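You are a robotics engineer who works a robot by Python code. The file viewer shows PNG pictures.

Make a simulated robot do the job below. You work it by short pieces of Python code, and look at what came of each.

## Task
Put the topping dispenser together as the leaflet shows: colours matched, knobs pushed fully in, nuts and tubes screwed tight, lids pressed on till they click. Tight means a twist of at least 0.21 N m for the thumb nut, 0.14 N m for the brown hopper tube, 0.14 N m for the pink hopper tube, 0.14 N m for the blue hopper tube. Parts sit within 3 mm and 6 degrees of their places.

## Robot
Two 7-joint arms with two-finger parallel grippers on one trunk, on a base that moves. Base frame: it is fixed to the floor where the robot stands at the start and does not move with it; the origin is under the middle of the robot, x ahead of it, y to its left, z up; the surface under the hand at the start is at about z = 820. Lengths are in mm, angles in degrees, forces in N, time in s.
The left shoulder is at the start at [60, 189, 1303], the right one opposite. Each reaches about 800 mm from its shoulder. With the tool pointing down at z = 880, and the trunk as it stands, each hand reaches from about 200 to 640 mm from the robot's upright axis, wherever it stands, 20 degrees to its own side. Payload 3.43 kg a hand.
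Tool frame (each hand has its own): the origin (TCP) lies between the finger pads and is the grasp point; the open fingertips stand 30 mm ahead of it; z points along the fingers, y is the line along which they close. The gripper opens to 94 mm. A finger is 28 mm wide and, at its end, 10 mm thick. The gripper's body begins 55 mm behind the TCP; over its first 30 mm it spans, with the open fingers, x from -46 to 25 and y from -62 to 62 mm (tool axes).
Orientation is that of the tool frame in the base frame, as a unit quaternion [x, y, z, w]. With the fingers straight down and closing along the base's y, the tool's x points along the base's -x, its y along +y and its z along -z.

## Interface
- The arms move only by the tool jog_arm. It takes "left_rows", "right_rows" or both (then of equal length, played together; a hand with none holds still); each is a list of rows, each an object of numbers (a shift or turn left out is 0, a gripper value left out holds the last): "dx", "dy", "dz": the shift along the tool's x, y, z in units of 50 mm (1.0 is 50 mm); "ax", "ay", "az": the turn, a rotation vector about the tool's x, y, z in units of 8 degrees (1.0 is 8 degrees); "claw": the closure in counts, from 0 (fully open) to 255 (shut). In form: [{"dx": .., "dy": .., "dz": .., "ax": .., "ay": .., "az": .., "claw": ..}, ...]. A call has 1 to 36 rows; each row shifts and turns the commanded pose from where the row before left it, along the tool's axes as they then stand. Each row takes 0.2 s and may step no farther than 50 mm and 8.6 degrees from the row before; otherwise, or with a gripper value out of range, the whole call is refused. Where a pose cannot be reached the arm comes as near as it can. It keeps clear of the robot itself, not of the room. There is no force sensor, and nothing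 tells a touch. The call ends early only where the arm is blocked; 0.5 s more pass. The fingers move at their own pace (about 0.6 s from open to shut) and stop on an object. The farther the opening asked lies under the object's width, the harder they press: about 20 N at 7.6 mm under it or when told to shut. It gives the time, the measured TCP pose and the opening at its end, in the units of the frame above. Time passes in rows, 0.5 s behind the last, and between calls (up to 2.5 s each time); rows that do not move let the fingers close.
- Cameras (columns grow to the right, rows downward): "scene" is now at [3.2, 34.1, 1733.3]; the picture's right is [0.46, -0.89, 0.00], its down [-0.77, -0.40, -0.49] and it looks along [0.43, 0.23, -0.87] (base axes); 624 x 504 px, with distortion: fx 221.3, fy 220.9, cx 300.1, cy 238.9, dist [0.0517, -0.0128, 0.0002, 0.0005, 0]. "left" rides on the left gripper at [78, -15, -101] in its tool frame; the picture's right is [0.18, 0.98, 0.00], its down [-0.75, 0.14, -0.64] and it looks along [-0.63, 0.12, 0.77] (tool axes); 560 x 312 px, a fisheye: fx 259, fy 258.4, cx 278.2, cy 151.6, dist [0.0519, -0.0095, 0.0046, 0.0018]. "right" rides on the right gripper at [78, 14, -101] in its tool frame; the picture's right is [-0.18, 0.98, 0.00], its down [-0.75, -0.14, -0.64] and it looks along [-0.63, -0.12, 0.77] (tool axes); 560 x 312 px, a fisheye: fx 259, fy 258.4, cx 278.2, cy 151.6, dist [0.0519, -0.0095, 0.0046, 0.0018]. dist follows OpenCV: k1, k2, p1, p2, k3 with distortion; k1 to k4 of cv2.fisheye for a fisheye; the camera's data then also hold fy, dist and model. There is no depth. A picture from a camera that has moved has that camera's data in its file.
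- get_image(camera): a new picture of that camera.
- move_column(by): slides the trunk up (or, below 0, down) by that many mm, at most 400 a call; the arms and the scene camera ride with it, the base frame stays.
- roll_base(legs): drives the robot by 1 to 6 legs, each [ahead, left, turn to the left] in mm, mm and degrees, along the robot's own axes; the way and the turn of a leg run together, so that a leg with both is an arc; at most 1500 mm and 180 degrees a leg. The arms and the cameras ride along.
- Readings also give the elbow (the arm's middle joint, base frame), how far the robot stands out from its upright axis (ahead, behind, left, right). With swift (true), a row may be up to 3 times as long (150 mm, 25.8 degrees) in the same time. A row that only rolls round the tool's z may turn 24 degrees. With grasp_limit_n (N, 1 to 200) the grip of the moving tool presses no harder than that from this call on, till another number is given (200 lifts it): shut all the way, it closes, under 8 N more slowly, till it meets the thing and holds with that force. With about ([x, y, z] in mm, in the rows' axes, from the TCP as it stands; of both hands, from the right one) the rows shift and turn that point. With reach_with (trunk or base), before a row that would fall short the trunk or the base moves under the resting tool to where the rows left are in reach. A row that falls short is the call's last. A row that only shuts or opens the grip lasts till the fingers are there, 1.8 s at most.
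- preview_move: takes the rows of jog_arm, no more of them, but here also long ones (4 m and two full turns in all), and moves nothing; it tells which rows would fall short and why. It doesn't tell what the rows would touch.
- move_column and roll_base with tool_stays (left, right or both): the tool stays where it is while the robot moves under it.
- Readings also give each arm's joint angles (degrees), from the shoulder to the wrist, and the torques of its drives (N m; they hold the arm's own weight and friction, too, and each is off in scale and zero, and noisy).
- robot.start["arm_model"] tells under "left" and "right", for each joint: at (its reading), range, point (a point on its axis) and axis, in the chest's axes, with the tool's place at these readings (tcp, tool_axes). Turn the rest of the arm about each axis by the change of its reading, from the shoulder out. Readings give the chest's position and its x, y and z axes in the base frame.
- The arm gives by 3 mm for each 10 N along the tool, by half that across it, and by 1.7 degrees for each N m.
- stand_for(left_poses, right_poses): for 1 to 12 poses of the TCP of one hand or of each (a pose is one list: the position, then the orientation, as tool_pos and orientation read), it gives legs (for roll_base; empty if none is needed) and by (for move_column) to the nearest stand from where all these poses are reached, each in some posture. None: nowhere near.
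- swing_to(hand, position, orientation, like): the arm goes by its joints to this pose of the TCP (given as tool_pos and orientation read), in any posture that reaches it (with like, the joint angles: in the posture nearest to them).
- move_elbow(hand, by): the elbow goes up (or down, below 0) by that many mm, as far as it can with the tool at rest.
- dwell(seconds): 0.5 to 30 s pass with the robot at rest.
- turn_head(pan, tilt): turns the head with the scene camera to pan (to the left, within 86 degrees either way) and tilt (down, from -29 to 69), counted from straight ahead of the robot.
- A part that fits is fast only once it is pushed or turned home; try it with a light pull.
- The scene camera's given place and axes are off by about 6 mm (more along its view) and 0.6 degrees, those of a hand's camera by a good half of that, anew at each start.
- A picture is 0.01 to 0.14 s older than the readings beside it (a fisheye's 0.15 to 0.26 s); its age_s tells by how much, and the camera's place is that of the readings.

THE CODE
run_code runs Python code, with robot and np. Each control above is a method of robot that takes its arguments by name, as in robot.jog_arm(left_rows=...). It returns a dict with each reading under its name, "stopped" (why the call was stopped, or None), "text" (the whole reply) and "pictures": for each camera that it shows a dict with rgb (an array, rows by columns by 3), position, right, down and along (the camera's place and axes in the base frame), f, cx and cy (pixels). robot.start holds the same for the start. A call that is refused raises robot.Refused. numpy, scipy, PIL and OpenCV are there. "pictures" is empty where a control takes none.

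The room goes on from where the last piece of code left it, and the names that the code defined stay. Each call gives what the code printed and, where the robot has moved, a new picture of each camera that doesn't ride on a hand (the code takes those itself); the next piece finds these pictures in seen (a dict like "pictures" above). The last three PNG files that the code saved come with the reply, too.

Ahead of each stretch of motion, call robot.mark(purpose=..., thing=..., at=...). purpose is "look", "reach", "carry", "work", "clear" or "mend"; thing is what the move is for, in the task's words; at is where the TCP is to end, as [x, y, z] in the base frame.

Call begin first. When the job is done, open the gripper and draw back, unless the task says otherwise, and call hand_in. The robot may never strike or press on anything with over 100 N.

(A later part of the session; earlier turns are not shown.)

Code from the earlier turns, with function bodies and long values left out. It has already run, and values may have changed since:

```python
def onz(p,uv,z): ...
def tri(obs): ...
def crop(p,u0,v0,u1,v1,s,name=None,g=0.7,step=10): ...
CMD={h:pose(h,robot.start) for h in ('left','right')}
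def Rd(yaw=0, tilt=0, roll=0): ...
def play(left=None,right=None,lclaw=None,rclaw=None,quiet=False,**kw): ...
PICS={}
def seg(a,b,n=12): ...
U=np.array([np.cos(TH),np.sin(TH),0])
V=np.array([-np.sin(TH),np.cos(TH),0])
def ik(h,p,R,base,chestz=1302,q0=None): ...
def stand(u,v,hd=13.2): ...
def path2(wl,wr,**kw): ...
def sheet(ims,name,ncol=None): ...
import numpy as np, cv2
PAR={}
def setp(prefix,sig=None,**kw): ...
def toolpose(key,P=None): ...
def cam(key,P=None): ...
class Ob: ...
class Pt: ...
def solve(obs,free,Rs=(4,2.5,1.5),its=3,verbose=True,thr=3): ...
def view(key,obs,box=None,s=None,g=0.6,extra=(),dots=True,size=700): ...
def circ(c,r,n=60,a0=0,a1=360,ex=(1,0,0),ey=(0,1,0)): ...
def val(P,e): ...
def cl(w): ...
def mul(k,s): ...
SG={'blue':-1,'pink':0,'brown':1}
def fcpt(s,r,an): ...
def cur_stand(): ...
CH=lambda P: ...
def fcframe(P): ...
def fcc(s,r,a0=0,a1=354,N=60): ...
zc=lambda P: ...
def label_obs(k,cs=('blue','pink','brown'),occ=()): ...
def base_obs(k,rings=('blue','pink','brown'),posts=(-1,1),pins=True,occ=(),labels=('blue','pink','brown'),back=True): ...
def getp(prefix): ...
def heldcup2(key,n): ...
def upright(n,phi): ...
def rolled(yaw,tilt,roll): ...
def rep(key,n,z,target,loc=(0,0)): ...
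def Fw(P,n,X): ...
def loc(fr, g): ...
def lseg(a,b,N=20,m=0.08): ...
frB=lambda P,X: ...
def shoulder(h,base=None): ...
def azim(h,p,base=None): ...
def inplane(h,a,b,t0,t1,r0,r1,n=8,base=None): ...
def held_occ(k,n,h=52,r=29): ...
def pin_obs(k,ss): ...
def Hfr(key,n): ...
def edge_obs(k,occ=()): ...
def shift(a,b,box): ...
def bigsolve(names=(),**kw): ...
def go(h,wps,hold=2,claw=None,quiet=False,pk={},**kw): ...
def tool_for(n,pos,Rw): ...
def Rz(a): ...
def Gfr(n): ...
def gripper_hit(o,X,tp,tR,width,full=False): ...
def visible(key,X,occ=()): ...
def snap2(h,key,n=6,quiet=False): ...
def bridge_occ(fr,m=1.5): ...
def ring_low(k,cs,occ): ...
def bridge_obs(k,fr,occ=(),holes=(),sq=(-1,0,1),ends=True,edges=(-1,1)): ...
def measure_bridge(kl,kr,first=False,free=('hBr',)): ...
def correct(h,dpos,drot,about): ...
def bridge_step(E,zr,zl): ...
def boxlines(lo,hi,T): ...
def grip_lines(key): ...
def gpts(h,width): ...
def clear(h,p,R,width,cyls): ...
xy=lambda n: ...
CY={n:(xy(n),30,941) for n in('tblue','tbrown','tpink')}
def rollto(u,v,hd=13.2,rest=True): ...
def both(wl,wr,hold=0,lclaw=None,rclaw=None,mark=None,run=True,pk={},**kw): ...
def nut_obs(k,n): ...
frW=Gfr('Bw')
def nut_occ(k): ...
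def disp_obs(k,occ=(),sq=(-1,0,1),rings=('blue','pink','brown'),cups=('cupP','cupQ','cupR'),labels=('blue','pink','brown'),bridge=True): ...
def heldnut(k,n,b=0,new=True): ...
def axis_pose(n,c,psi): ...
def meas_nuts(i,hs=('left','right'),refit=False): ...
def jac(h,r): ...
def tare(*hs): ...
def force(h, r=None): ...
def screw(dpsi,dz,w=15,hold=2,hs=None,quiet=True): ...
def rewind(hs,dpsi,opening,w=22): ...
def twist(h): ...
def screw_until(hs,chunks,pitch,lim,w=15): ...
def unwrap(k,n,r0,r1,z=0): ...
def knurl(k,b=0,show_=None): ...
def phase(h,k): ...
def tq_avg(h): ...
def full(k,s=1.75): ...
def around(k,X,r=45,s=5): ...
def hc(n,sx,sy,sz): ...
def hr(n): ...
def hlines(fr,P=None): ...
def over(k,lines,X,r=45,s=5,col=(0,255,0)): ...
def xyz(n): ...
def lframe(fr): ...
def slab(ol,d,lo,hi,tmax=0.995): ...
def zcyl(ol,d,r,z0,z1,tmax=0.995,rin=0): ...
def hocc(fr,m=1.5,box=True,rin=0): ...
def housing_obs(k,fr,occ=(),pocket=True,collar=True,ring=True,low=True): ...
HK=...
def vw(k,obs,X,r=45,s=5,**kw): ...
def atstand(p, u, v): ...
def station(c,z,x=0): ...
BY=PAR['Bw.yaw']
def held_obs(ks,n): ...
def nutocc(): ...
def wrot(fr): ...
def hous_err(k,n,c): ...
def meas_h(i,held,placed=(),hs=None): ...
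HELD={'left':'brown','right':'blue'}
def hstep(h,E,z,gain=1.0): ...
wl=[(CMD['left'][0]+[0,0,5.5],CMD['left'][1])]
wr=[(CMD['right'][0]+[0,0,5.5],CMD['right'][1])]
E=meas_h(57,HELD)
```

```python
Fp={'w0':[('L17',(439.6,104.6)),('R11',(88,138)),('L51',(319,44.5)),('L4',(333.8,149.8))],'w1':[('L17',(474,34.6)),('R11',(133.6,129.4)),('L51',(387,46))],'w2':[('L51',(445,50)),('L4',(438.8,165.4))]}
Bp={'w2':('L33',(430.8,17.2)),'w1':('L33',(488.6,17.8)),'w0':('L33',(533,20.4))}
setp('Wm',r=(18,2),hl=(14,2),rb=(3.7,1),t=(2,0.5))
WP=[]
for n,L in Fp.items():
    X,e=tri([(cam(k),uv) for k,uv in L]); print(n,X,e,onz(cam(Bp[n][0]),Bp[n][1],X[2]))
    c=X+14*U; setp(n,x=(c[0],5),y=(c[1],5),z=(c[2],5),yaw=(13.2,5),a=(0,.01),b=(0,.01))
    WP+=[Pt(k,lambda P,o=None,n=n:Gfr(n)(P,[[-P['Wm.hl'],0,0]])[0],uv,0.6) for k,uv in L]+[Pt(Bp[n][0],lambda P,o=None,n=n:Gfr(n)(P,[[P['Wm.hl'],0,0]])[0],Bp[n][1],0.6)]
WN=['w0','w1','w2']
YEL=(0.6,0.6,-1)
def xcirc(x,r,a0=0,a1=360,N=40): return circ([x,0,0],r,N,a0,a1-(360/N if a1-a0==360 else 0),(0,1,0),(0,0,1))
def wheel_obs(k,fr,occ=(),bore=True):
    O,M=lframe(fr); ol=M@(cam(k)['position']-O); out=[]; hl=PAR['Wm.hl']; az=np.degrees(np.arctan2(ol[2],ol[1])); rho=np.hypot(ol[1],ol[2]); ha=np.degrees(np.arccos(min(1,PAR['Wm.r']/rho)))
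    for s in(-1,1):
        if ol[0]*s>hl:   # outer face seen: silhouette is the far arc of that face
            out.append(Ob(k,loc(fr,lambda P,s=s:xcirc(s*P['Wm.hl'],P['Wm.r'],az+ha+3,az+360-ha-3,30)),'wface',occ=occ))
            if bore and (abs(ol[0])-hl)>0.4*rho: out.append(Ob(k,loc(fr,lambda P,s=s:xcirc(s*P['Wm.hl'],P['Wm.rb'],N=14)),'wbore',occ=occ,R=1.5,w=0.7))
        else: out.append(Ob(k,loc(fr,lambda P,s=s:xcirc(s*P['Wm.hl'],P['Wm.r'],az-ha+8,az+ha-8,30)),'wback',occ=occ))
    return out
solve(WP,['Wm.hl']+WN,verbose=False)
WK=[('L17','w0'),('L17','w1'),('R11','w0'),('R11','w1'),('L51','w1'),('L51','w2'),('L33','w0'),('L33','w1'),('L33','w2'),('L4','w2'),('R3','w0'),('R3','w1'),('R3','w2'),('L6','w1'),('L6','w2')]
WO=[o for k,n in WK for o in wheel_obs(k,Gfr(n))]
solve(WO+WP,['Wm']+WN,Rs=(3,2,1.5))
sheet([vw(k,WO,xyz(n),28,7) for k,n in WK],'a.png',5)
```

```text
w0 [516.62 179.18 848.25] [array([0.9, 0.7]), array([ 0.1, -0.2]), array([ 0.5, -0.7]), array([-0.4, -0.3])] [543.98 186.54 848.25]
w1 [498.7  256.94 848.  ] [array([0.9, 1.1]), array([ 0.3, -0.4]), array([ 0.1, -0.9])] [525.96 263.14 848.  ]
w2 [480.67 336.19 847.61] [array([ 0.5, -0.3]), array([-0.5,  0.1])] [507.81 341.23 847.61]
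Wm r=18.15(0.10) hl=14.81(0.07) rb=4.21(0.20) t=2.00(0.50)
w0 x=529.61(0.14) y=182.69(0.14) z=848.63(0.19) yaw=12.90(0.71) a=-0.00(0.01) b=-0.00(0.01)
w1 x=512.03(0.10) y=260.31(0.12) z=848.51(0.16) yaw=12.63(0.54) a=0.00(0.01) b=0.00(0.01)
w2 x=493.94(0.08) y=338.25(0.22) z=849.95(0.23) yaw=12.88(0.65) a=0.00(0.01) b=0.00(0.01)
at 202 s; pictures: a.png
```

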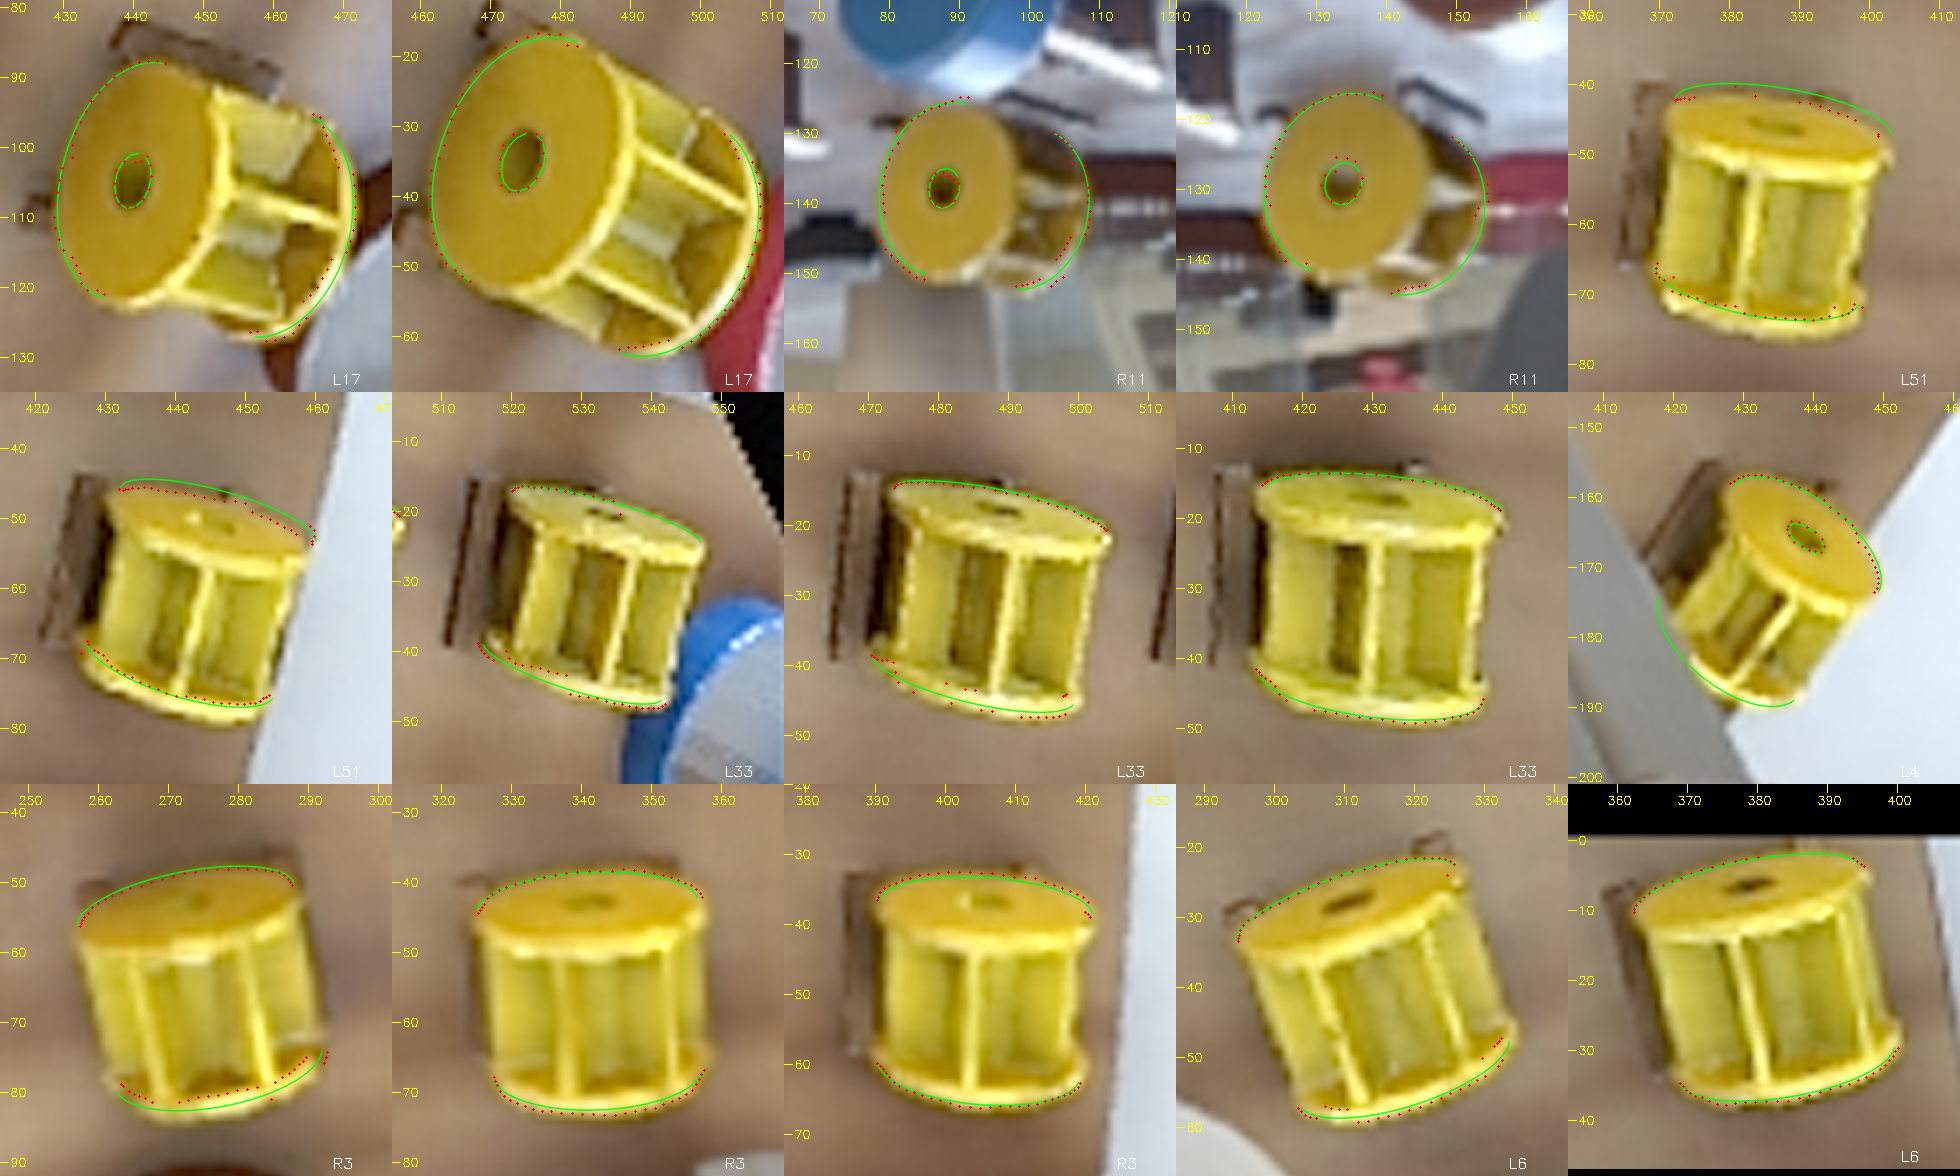

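```python
def wheel_obs(k,fr,occ=(),bore=True):
    O,M=lframe(fr); ol=M@(cam(k)['position']-O); out=[]; hl=PAR['Wm.hl']; az=np.degrees(np.arctan2(ol[2],ol[1])); rho=np.hypot(ol[1],ol[2]); ha=np.degrees(np.arccos(min(1,PAR['Wm.r']/rho)))
    for s in(-1,1):
        pol=np.array(YEL)*np.sign(ol[0]-s*hl)
        if ol[0]*s>hl:
            out.append(Ob(k,loc(fr,lambda P,s=s:xcirc(s*P['Wm.hl'],P['Wm.r'],az+ha+3,az+360-ha-3,30)),'wface',occ=occ,pol=pol))
            if bore and (abs(ol[0])-hl)>0.4*rho: out.append(Ob(k,loc(fr,lambda P,s=s:xcirc(s*P['Wm.hl'],P['Wm.rb'],N=14)),'wbore',occ=occ,R=1.5,w=0.7))
        else: out.append(Ob(k,loc(fr,lambda P,s=s:xcirc(s*P['Wm.hl'],P['Wm.r'],az-ha+8,az+ha-8,30)),'wback',occ=occ,pol=pol))
    return out
WO=[o for k,n in WK if k!='L51' for o in wheel_obs(k,Gfr(n))]
solve(WO,['Wm']+WN,Rs=(3,2,1.5))
Tp={'Kpink':[('L17',(410.4,95.5)),('L33',(521.2,68.2)),('L4',(344.4,122.4))],'Kblue':[('L17',(443.4,20)),('L33',(478.4,70.4)),('L4',(404.6,134))],'Kbrown':[('L33',(425.2,74.4)),('L4',(452.6,143.8))]}
setp('Km',r=(15.5,2),t=(16,3),L=(56,6),rs=(3,0.5),rn=(5,1),ln=(3,1))
KN=list(Tp); KP=[]
for n,L in Tp.items():
    X,e=tri([(cam(k),uv) for k,uv in L]); print(n,X,e); c=X-56*U; setp(n,x=(c[0],5),y=(c[1],5),z=(c[2],5),yaw=(13.2,5),a=(0,.01),b=(0,2))
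    KP+=[Pt(k,lambda P,o=None,n=n:Gfr(n)(P,[[P['Km.L'],0,0]])[0],uv,0.6) for k,uv in L]
def klines(fr):
    P=PAR; return [fr(P,xcirc(0,P['Km.r'],0,359)),fr(P,xcirc(-P['Km.t'],P['Km.r'],0,359)),fr(P,xcirc(P['Km.ln'],P['Km.rn'],0,359)),fr(P,seg([0,0,0],[P['Km.L'],0,0]))]
KK=[('L17','Kpink'),('L33','Kpink'),('L33','Kblue'),('L33','Kbrown'),('L4','Kpink'),('L4','Kblue'),('L4','Kbrown'),('R11','Kpink'),('R11','Kblue'),('R6','Kblue'),('R6','Kbrown'),('R43','Kbrown')]
sheet([over(k,klines(Gfr(n)),xyz(n)+20*U,45,5) for k,n in KK],'a.png',4)
```

```text
Wm r=17.45(0.10) hl=16.10(0.08) rb=4.12(0.21) t=2.00(0.50)
w0 x=530.19(0.15) y=183.17(0.15) z=849.45(0.20) yaw=14.87(0.81) a=-0.00(0.01) b=-0.00(0.01)
w1 x=512.18(0.10) y=261.02(0.12) z=849.49(0.17) yaw=14.03(0.59) a=-0.00(0.01) b=-0.00(0.01)
w2 x=494.34(0.10) y=338.09(0.26) z=851.20(0.27) yaw=12.90(0.88) a=0.00(0.01) b=-0.00(0.01)
Kpink [478.17 171.05 847.04] [array([0.3, 0.1]), array([ 0.2, -0.2]), array([ 0.3, -0.6])]
Kblue [460.03 248.66 846.97] [array([0.6, 0.2]), array([ 0.4, -0.4]), array([ 0.5, -0.8])]
Kbrown [441.91 326.84 847.67] [array([ 0.3, -0.4]), array([ 0.4, -0.2])]
at 202 s; pictures: a.png
```

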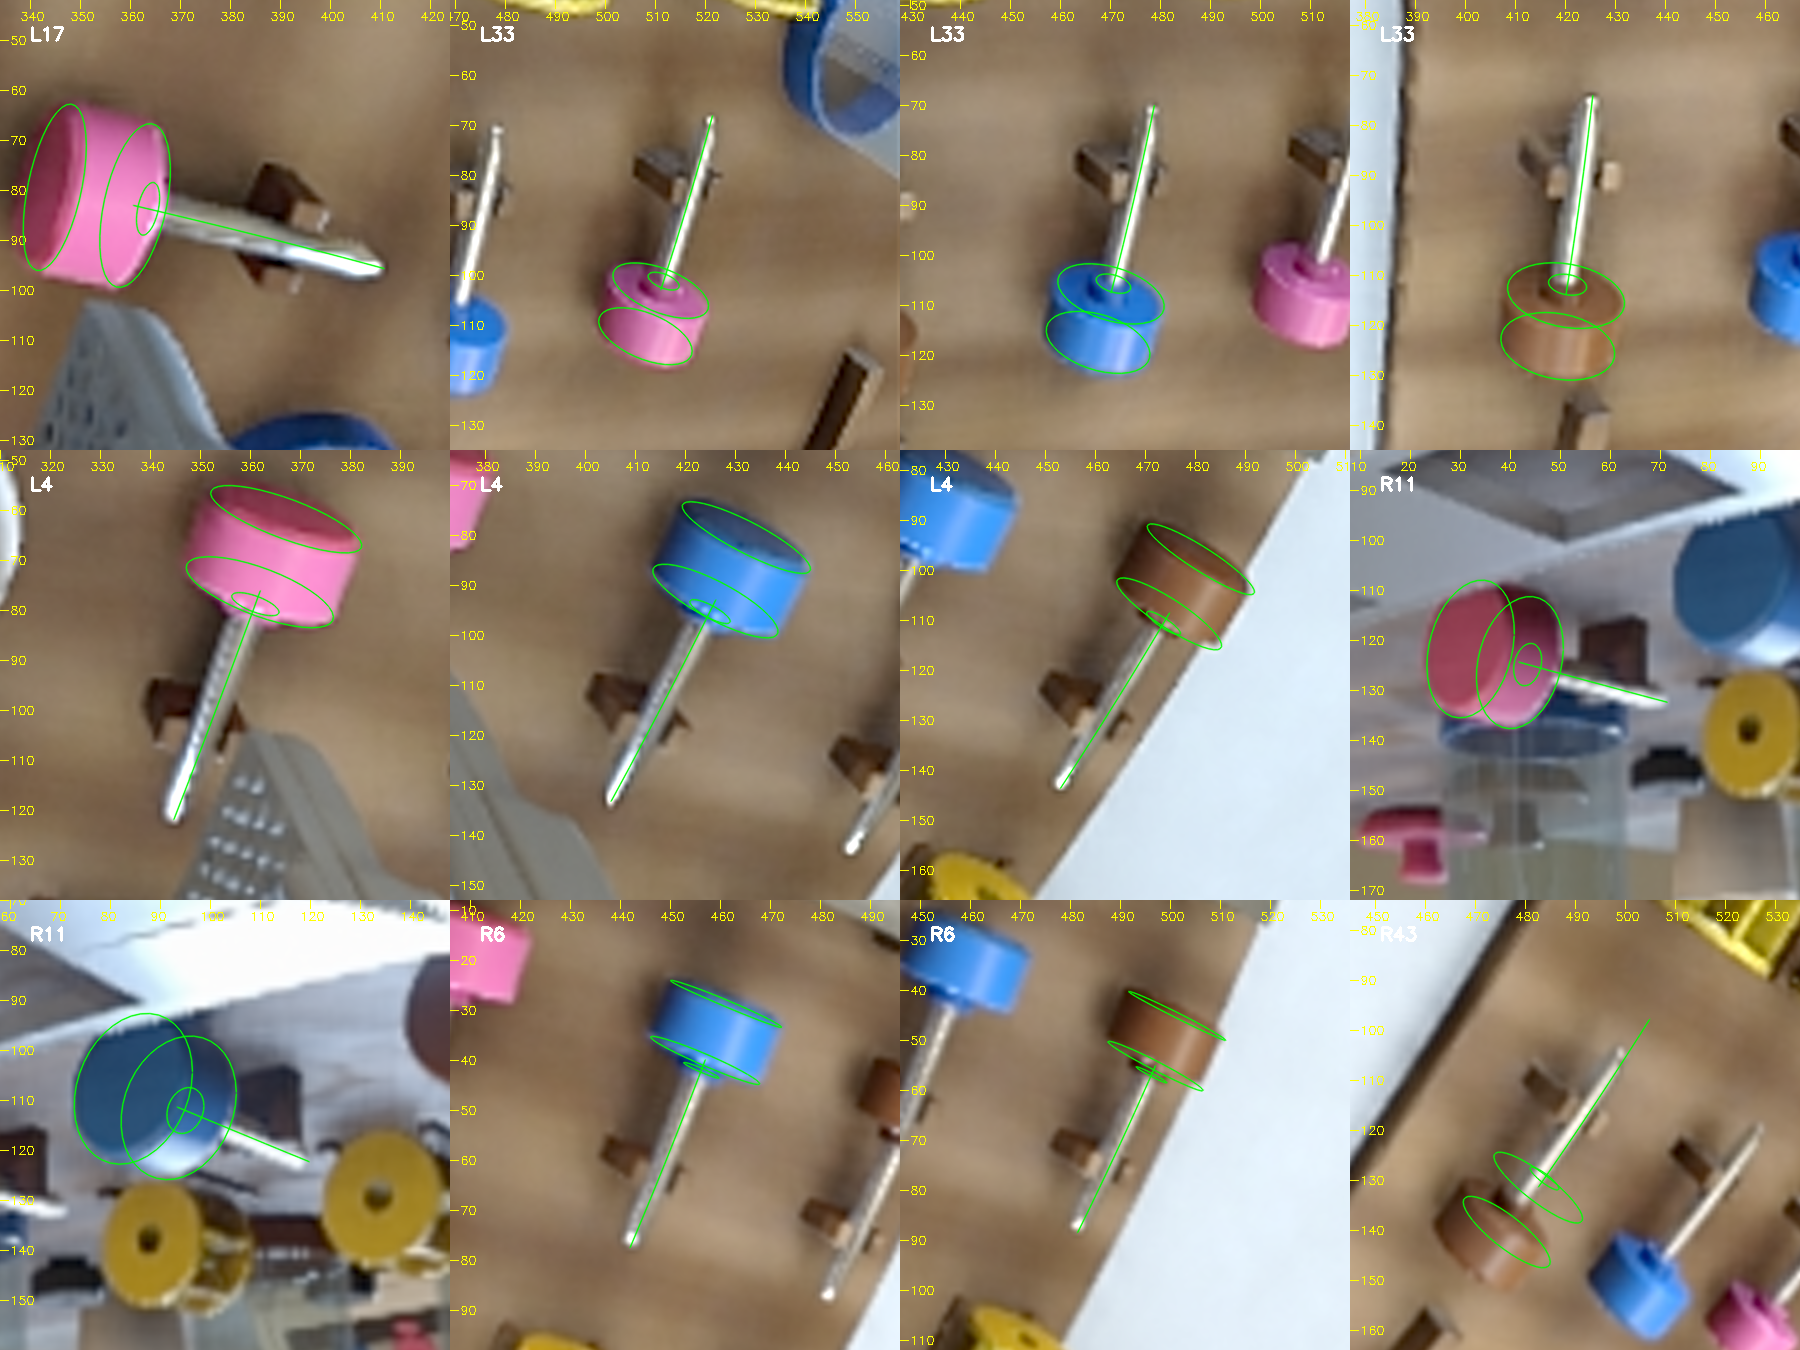

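```python
YEL=(-0.6,-0.6,1)
setp('Wm',r=(18.1,2),hl=(14.8,2))
WO=[o for k,n in WK if k!='L51' for o in wheel_obs(k,Gfr(n))]
solve(WO+WP,['Wm']+WN,Rs=(3,2,1.5))
sheet([vw(k,WO,xyz(n),28,7) for k,n in WK if k!='L51'],'a.png',5)
```

```text
Wm r=14.39(0.37) hl=13.90(0.25) rb=4.22(0.20) t=2.00(0.50)
w0 x=529.77(0.48) y=182.12(0.30) z=848.07(0.45) yaw=13.23(1.38) a=0.00(0.01) b=0.00(0.01)
w1 x=510.74(0.40) y=260.31(0.23) z=848.39(0.40) yaw=14.36(1.12) a=0.00(0.01) b=-0.00(0.01)
w2 x=493.93(0.41) y=338.88(0.53) z=847.90(0.85) yaw=11.28(2.69) a=0.00(0.01) b=0.00(0.01)
at 202 s; pictures: a.png
```

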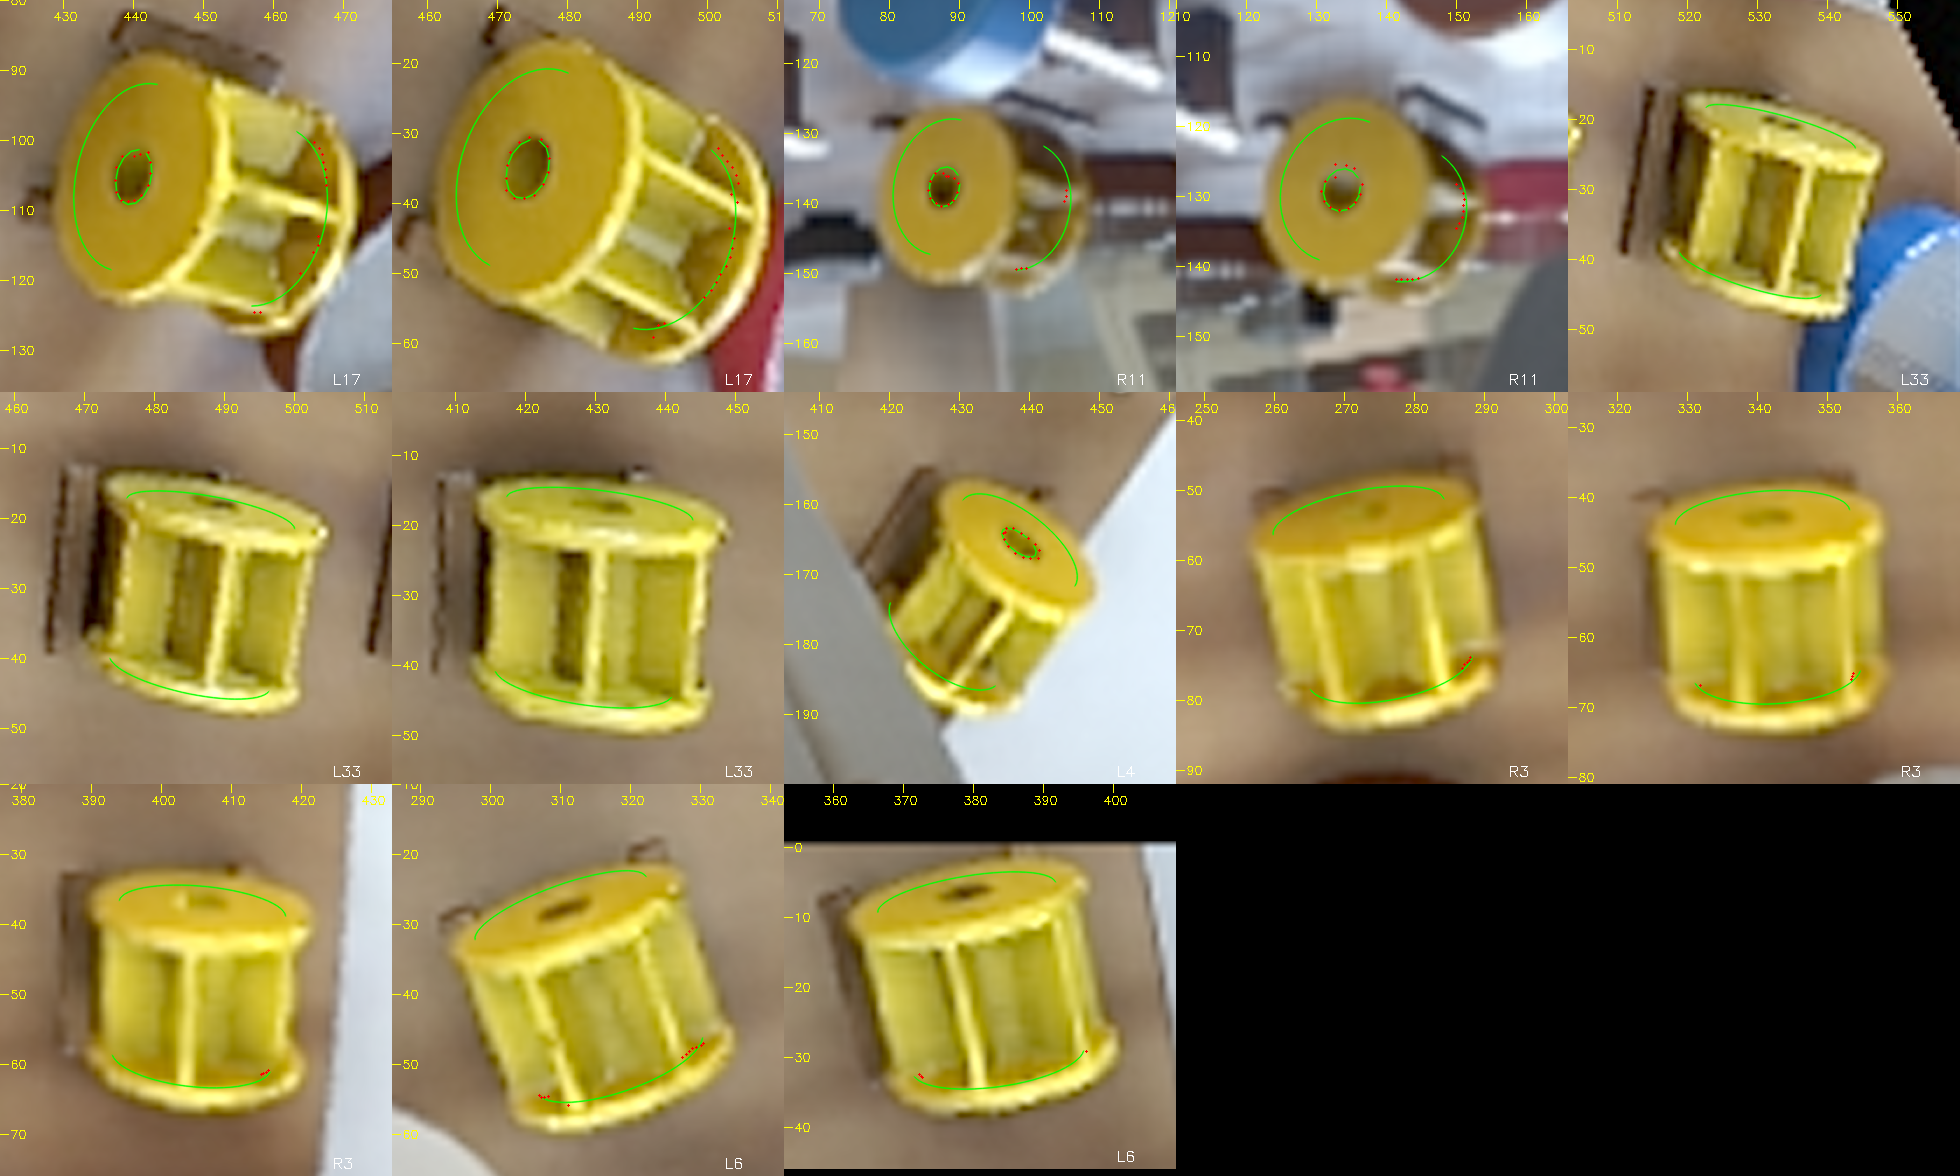

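```python
YEL=(0.6,0.6,-1)
setp('Wm',r=(18.05,0.1),hl=(14.9,0.1)); setp('bias',wheel=(0,1))
for n,c in (('w0',(529.6,182.7)),('w1',(512,260.3)),('w2',(493.9,338.25))): setp(n,x=(c[0],5),y=(c[1],5),z=(848.3,0.5),yaw=(13,2))
WO=[o for k,n in WK if k!='L51' for o in wheel_obs(k,Gfr(n))]
solve(WO+WP,WN,Rs=(2,1.5))
wl=[hstep('left',E,-14.2,0.8)]; wr=[hstep('right',E,-14.2,0.8)]
both(wl,wr,hold=0,v=3,ease=0,mark=('carry','brown and blue housings',wl[0][0]),pk=dict(quiet=True))
robot.mark(purpose='clear',thing='brown and blue housings',at=list(map(float,CMD['left'][0]+[0,0,45])))
play(left=[CMD['left']],right=[CMD['right']],lclaw=[cl(70)],rclaw=[cl(70)])
snap2('left','L58'); snap2('right','R58')
for c in ('brown','blue','pink'):
    p=station(c,976.4); setp('W'+c,x=(p[0],1.5),y=(p[1],1.5),z=(976.3,0.3),yaw=(BY,1.5),a=(0,.1),b=(0,.1))
def meas_placed(ks,placed,occ=(),free=True,extra=lambda k:[]):
    A=[]
    for k in ks:
        oc=nutocc()+list(occ)+[hocc(Gfr('W'+c),2.5) for c in placed]; O=disp_obs(k,oc); solve(O,[k],Rs=(5,3,2),verbose=False)
        for c in placed: O+=housing_obs(k,Gfr('W'+c),occ=list(occ)+[hocc(Gfr('W'+c2),2) for c2 in placed if c2!=c]+extra(k))
        PICS[k]['obs']=O; A+=O
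    solve(A,list(ks)+(['W'+c for c in placed] if free else []),Rs=(3,2,1.5),verbose=False)
    for c in placed:
        O,M=lframe(frW); print(c,'off hole',np.round(M@(xyz('W'+c)-O)-[0,SG[c]*PAR['Bm.pitch'],0],2),'yaw',round(PAR['W'+c+'.yaw']-BY,2))
    for k in ks: print(k,'true-cmd',np.round(toolpose(k)[0]-PICS[k]['cmd'][0],2))
    sheet([view(k,PICS[k]['obs'],(0,0,560,200),3.4) for k in ks],'a.png',1)
meas_placed(['L58','R58'],['brown','blue'])
TU,TV=60,120
gp=xyz('Hpink')+[0,0,7.3]; Rp=Rd(PAR['Hpink.yaw']-90); gw=xyz('w0')*[1,1,0]+[0,0,888.3]; Rw=Rd(13+90)
b=stand(TU,TV)
for z in (0,150): print(ik('left',gp+[0,0,z],Rp,b,1254),ik('right',gw+[0,0,z],Rw,b,1254))
print(clear('left',gp,Rp,76,CY),clear('right',gw,Rw,40,CY),CY)
```

```text
w0 x=529.73(0.15) y=183.13(0.14) z=849.04(0.18) yaw=16.35(0.69) a=-0.00(0.01) b=-0.00(0.01)
w1 x=512.27(0.11) y=261.13(0.12) z=848.19(0.17) yaw=14.94(0.56) a=-0.00(0.01) b=-0.00(0.01)
w2 x=493.25(0.11) y=337.75(0.24) z=848.70(0.25) yaw=13.51(0.70) a=-0.00(0.01) b=-0.00(0.01)
1 every row is in reach
t 203.2 stopped None base [-100.0, 658.0, 13.3] chest [-96.3, 661.5, 1254.3]
left [343.9 862.8 984.1] err [-0.   1.1 -0.1] rot [-0.04 -0.08  0.03] w 70.4 q [-12.5, 38.0, 30.9, 80.3, 0.9, 30.8, -2.4] tq [-0.62, -12.62, -9.45, -4.06, 0.05, 0.01, 0.12]
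right [342.6 672.7 984.7] err [-0.1  0.4  1.2] rot [0.16 0.14 0.09] w 70.4 q [-15.0, 31.4, 34.3, 90.5, -0.5, 23.8, 28.4] tq [-2.15, -8.31, -7.87, -4.33, 0.22, 0.19, 0.01]
L58 tool-cmd [-0.   1.1 -0.1] camtcp-cmd [ 1.4  0.4 -1.2]
R58 tool-cmd [-0.1  0.4  1.2] camtcp-cmd [ 0.1 -1.1  0.8]
brown off hole [-0.21  0.07 27.72] yaw -0.25
blue off hole [-0.18 -0.62 27.41] yaw 0.28
L58 true-cmd [ 0.97  2.37 -1.04]
R58 true-cmd [0.93 0.76 0.53]
(array([ -9.,  82.,   6.,  47.,   0.,  45., -81.]), 0.0) (array([-16.,  62.,  20.,  71.,  -0.,  27., -73.]), 0.0)
(array([ -9.,  59.,   8.,  60.,   0.,  53., -81.]), 0.0) (array([-16.,  41.,  17.,  82.,  -0.,  40., -74.]), 0.0)
{'tblue': 187.4, 'tbrown': 100.2, 'tpink': 4.5, 'lbrown': 274.3} {'tblue': 18.5, 'tbrown': 2.3, 'tpink': 36.4, 'lbrown': 126.1} {'tblue': (array([514.15, 104.23]), 30, 941), 'tbrown': (array([602.39, 187.43]), 30, 941), 'tpink': (array([589.25, 282.56]), 30, 941), 'lbrown': (array([613.49,  28.8 ]), 31, 843)}
at 203 s; pictures: scene, a.png
```

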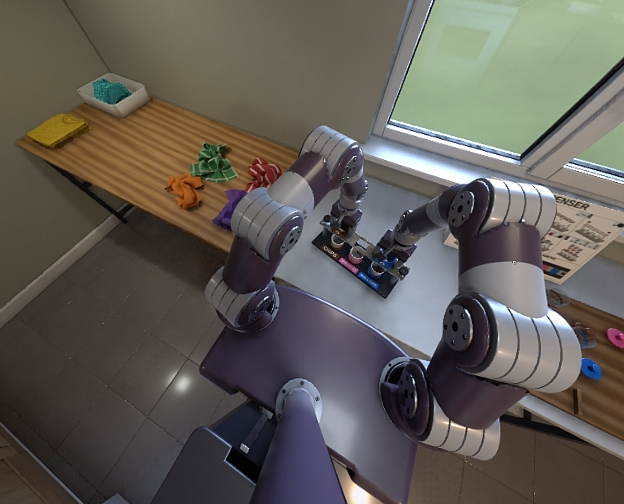

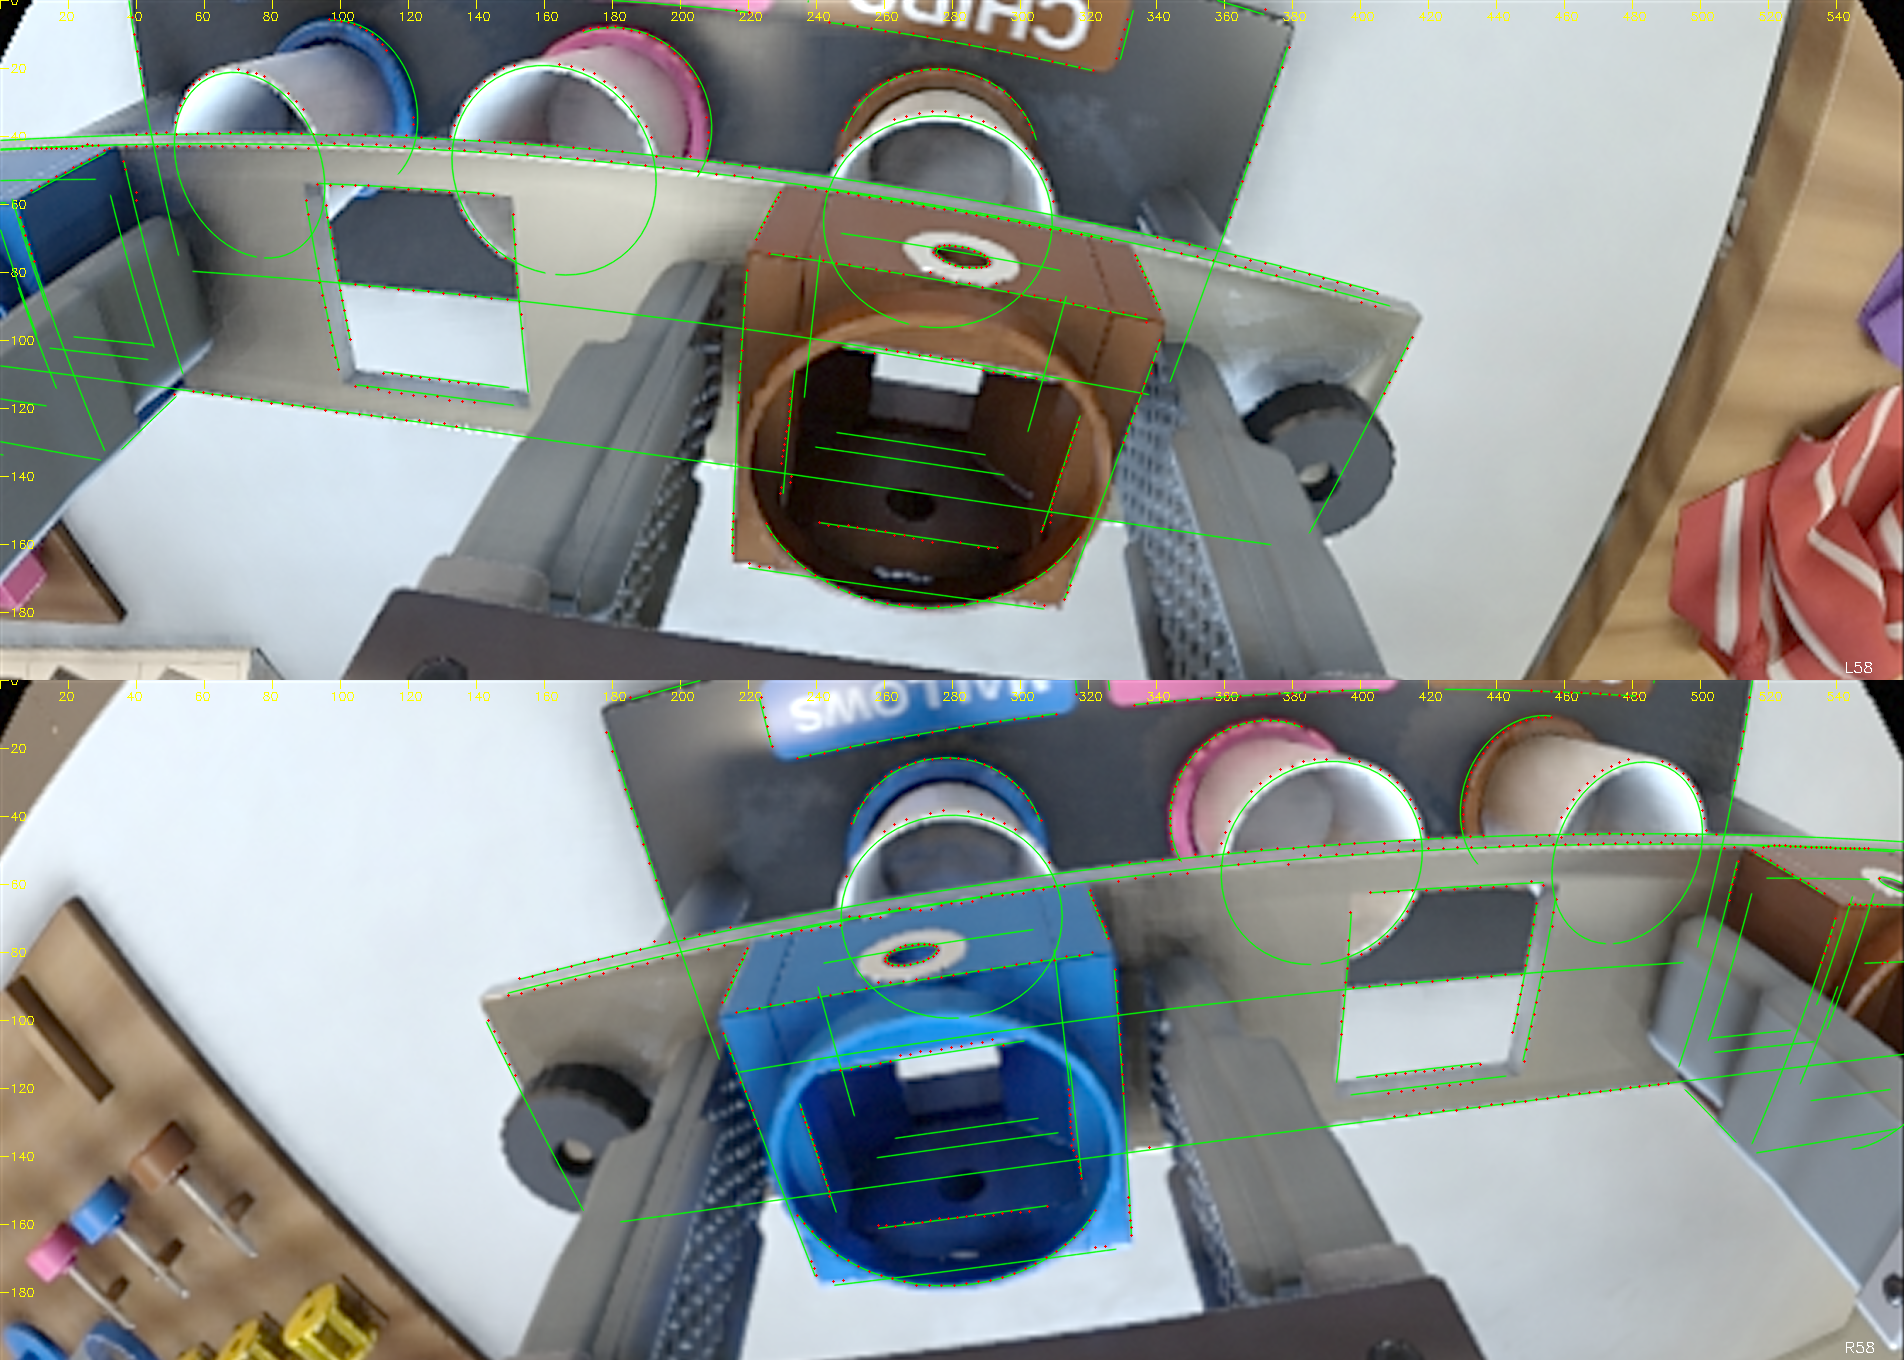

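```python
gp=xyz('Hpink')+[0,0,9]
pl=atstand(gp*[1,1,0]+[0,0,1028]-25*U,TU,TV); pr=atstand(gw*[1,1,0]+[0,0,1028]-15*V,TU,TV)
wl=[(CMD['left'][0]+[0,0,45],CMD['left'][1]),(pl,Rp)]; wr=[(CMD['right'][0]+[0,0,45],CMD['right'][1]),(pr,Rw)]
a,b=path2(wl,wr,w=14); print([round(np.linalg.norm(x[0]-y[0])) for x,y in zip(a,b)])
a,b=path2(wl,wr); print([np.round(x[0]) for x in a[:4]],[np.round(x[0]) for x in b[:4]])
ok=both(wl,wr,lclaw=[None]*4+[cl(76)],rclaw=[None]*5+[cl(42)],blend=15,mark=('reach','pink housing and a paddle wheel',gp))
if ok:
    rollto(TU,TV); snap2('left','L59'); snap2('right','R59')
    sheet([full('L59'),full('R59')],'a.png')
```

```text
[189, 189, 188, 188, 188, 188, 189, 189, 189, 189, 189]
[array([344., 862., 996.]), array([ 344.,  862., 1017.]), array([ 348.,  863., 1029.]), array([ 355.,  865., 1029.])] [array([343., 672., 999.]), array([ 343.,  673., 1023.]), array([ 347.,  674., 1028.]), array([ 352.,  676., 1028.])]
16 every row is in reach
t 206.8 stopped None base [-100.0, 658.0, 13.3] chest [-95.1, 661.7, 1254.5]
left [ 424.5  887.6 1027. ] err [ 1.7  1.5 -1. ] rot [-0.02  0.16  0.22] w 76.4 q [-10.1, 48.8, 19.5, 63.1, -0.1, 48.6, -80.4] tq [-0.14, -15.49, -9.8, -4.72, -0.02, -0.15, 0.12]
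right [ 403.9  696.7 1030.9] err [ 0.6 -1.3  2.9] rot [ 0.03  0.41 -0.09] w 42.3 q [-14.0, 36.8, 25.5, 78.8, 0.3, 39.0, -75.9] tq [-2.01, -10.17, -8.74, -5.35, 0.13, 0.1, 0.05]
at [ 55. 665.] heading 13.33
t 210.6 stopped None base [30.2, 134.7, 13.0] chest [32.3, 135.0, 1254.2]
left [ 550.4  362.2 1027.8] err [0. 0. 0.] rot [0. 0. 0.] w 76.4 q [-10.1, 48.7, 19.5, 63.1, -0.1, 48.6, -80.3] tq [0.01, -14.62, -10.28, -5.15, 0.04, -0.08, 0.07]
right [ 530.8  170.2 1030.2] err [0. 0. 0.] rot [0. 0. 0.] w 42.3 q [-14.0, 36.4, 25.8, 79.2, 0.1, 38.3, -75.6] tq [-2.01, -9.31, -9.05, -6.22, 0.18, 0.2, 0.03]
at [ 60. 124.] heading 13.26
L59 tool-cmd [0. 0. 0.] camtcp-cmd [ 2.7 -1.9 -1.3]
R59 tool-cmd [0. 0. 0.] camtcp-cmd [ 0.5  1.7 -0.5]
at 211 s; pictures: scene, a.png
```

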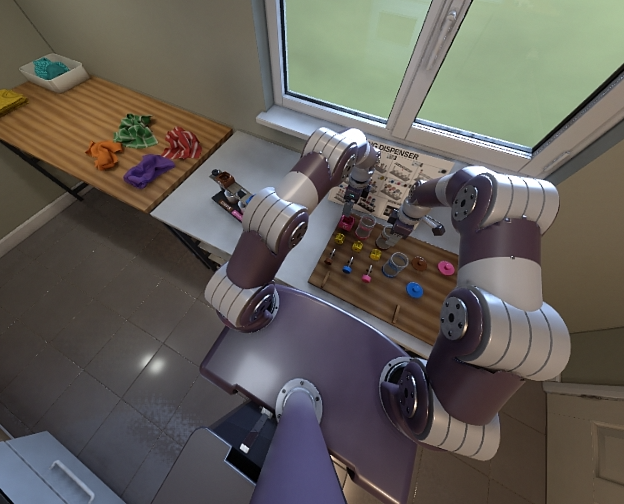

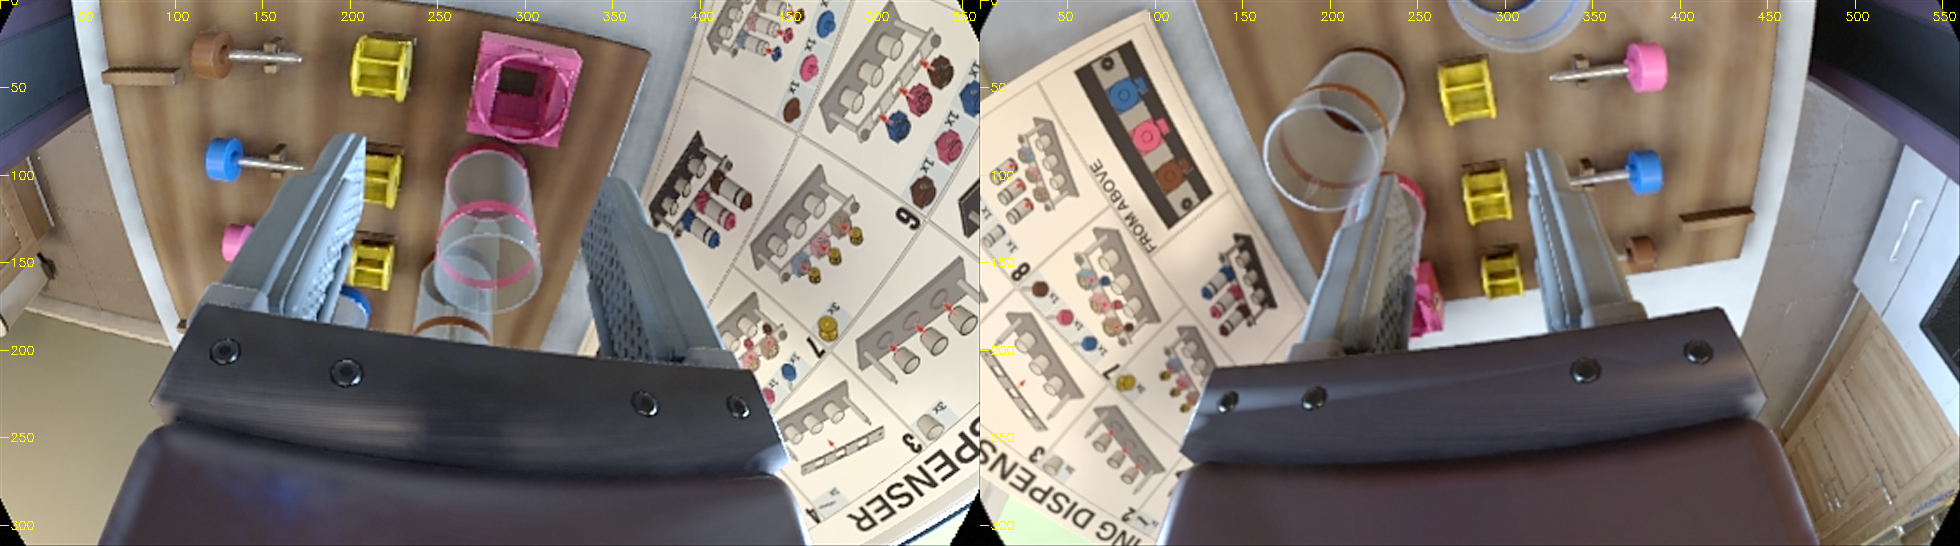

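```python
def xside(ol,x0,x1,r,s,N=12):
    az=np.arctan2(ol[2],ol[1]); rho=np.hypot(ol[1],ol[2])
    def g(P):
        R=val(P,r); a=az+s*np.arccos(min(1,R/rho)); A,B=val(P,x0),val(P,x1); d=B-A
        return seg([A+0.12*d,R*np.cos(a),R*np.sin(a)],[B-0.12*d,R*np.cos(a),R*np.sin(a)],N)
    return g
def knob_obs(k,fr,occ=(),shaft=True,x0=6,x1=-8):
    O,M=lframe(fr); ol=M@(cam(k)['position']-O); out=[]; az=np.degrees(np.arctan2(ol[2],ol[1])); rho=np.hypot(ol[1],ol[2]); ha=np.degrees(np.arccos(min(1,PAR['Km.r']/rho)))
    for s,x in((-1,mul('Km.t',-1)),(1,0)):
        if (ol[0]-val(PAR,x))*s>0: out.append(Ob(k,loc(fr,lambda P,x=x:xcirc(val(P,x),P['Km.r'],az+ha+3,az+360-ha-3,24)),'kface',occ=occ))
        else: out.append(Ob(k,loc(fr,lambda P,x=x:xcirc(val(P,x),P['Km.r'],az-ha+8,az+ha-8,24)),'kback',occ=occ))
    for s in(-1,1):
        out.append(Ob(k,loc(fr,xside(ol,mul('Km.t',-1),0,'Km.r',s,8)),'kside',occ=occ))
        if shaft:
            def hd(o,X):
                O,M=lframe(fr); ol=M@(o-O); d=(X-o)@M.T; return zcyl(ol[[1,2,0]],d[:,[1,2,0]],PAR['Km.r']+1.5,-PAR['Km.t'],0.5)
            out.append(Ob(k,loc(fr,xside(ol,x0,lambda P:P['Km.L']+x1,'Km.rs',s,16)),'kshaft',occ=list(occ)+[hd],R=2))
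    return out
KK2=[q for q in KK if q[0]!='R43']+[('L59','Kbrown'),('L59','Kblue'),('R59','Kpink'),('R59','Kblue')]
WK2=[('L59','w2'),('L59','w1'),('L59','w0'),('R59','w0'),('R59','w1'),('R59','w2')]
A=housing_obs('L59',Gfr('Hpink'))+[o for k,n in WK2 for o in wheel_obs(k,Gfr(n))]
solve(A,['L59','R59'],Rs=(4,3))
for n in KN: setp(n,b=(0,1.5))
KO=[o for k,n in KK2 for o in knob_obs(k,Gfr(n))]
solve(KO+KP,['Km.r','Km.t','Km.L','Km.rs']+KN,Rs=(3,2),verbose=False)
HOp=[o for k,n in HK if n=='Hpink' for o in housing_obs(k,Gfr(n))]
solve(A+KO+KP+WO+WP+HOp,['L59','R59','Hpink','Km.r','Km.t','Km.L','Km.rs']+KN+WN,Rs=(2.5,1.5))
sheet([view('L59',A+KO,(90,0,350,180),5),view('R59',A+KO,(150,0,410,180),5)],'a.png',1)
```

```text
L59 x=0.50(0.22) y=0.66(0.22) z=-0.01(0.32) a=0.02(0.07) b=-0.00(0.07) c=-0.09(0.05)
R59 x=0.54(0.27) y=-0.96(0.60) z=-3.07(0.71) a=-0.03(0.07) b=-0.11(0.07) c=-0.00(0.05)
L59 x=0.44(0.23) y=0.79(0.24) z=1.09(0.28) a=0.00(0.06) b=0.05(0.06) c=0.01(0.04)
R59 x=1.33(0.26) y=-1.83(0.27) z=1.25(0.38) a=-0.05(0.07) b=-0.02(0.07) c=-0.01(0.05)
Hpink x=576.97(0.12) y=362.27(0.10) z=871.21(0.16) yaw=12.62(0.20) a=0.00(0.01) b=0.00(0.01)
Km.r =15.48(0.06)
Km.t =16.60(0.12)
Km.L =56.03(0.32)
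Km.rs =1.89(0.05)
Kpink x=423.40(0.10) y=157.66(0.08) z=846.91(0.11) yaw=12.46(0.18) a=0.00(0.01) b=-1.15(0.24)
Kblue x=405.44(0.11) y=235.85(0.09) z=846.44(0.10) yaw=12.47(0.21) a=-0.00(0.01) b=-1.36(0.23)
Kbrown x=387.18(0.12) y=314.05(0.12) z=846.16(0.14) yaw=12.74(0.24) a=-0.00(0.01) b=-1.71(0.30)
w0 x=529.67(0.12) y=183.12(0.14) z=849.21(0.17) yaw=15.48(0.51) a=-0.00(0.01) b=-0.00(0.01)
w1 x=512.01(0.10) y=261.28(0.12) z=848.50(0.16) yaw=16.22(0.48) a=0.00(0.01) b=0.00(0.01)
w2 x=492.87(0.08) y=337.76(0.21) z=849.10(0.22) yaw=13.50(0.49) a=0.00(0.01) b=-0.00(0.01)
at 211 s; pictures: a.png
```

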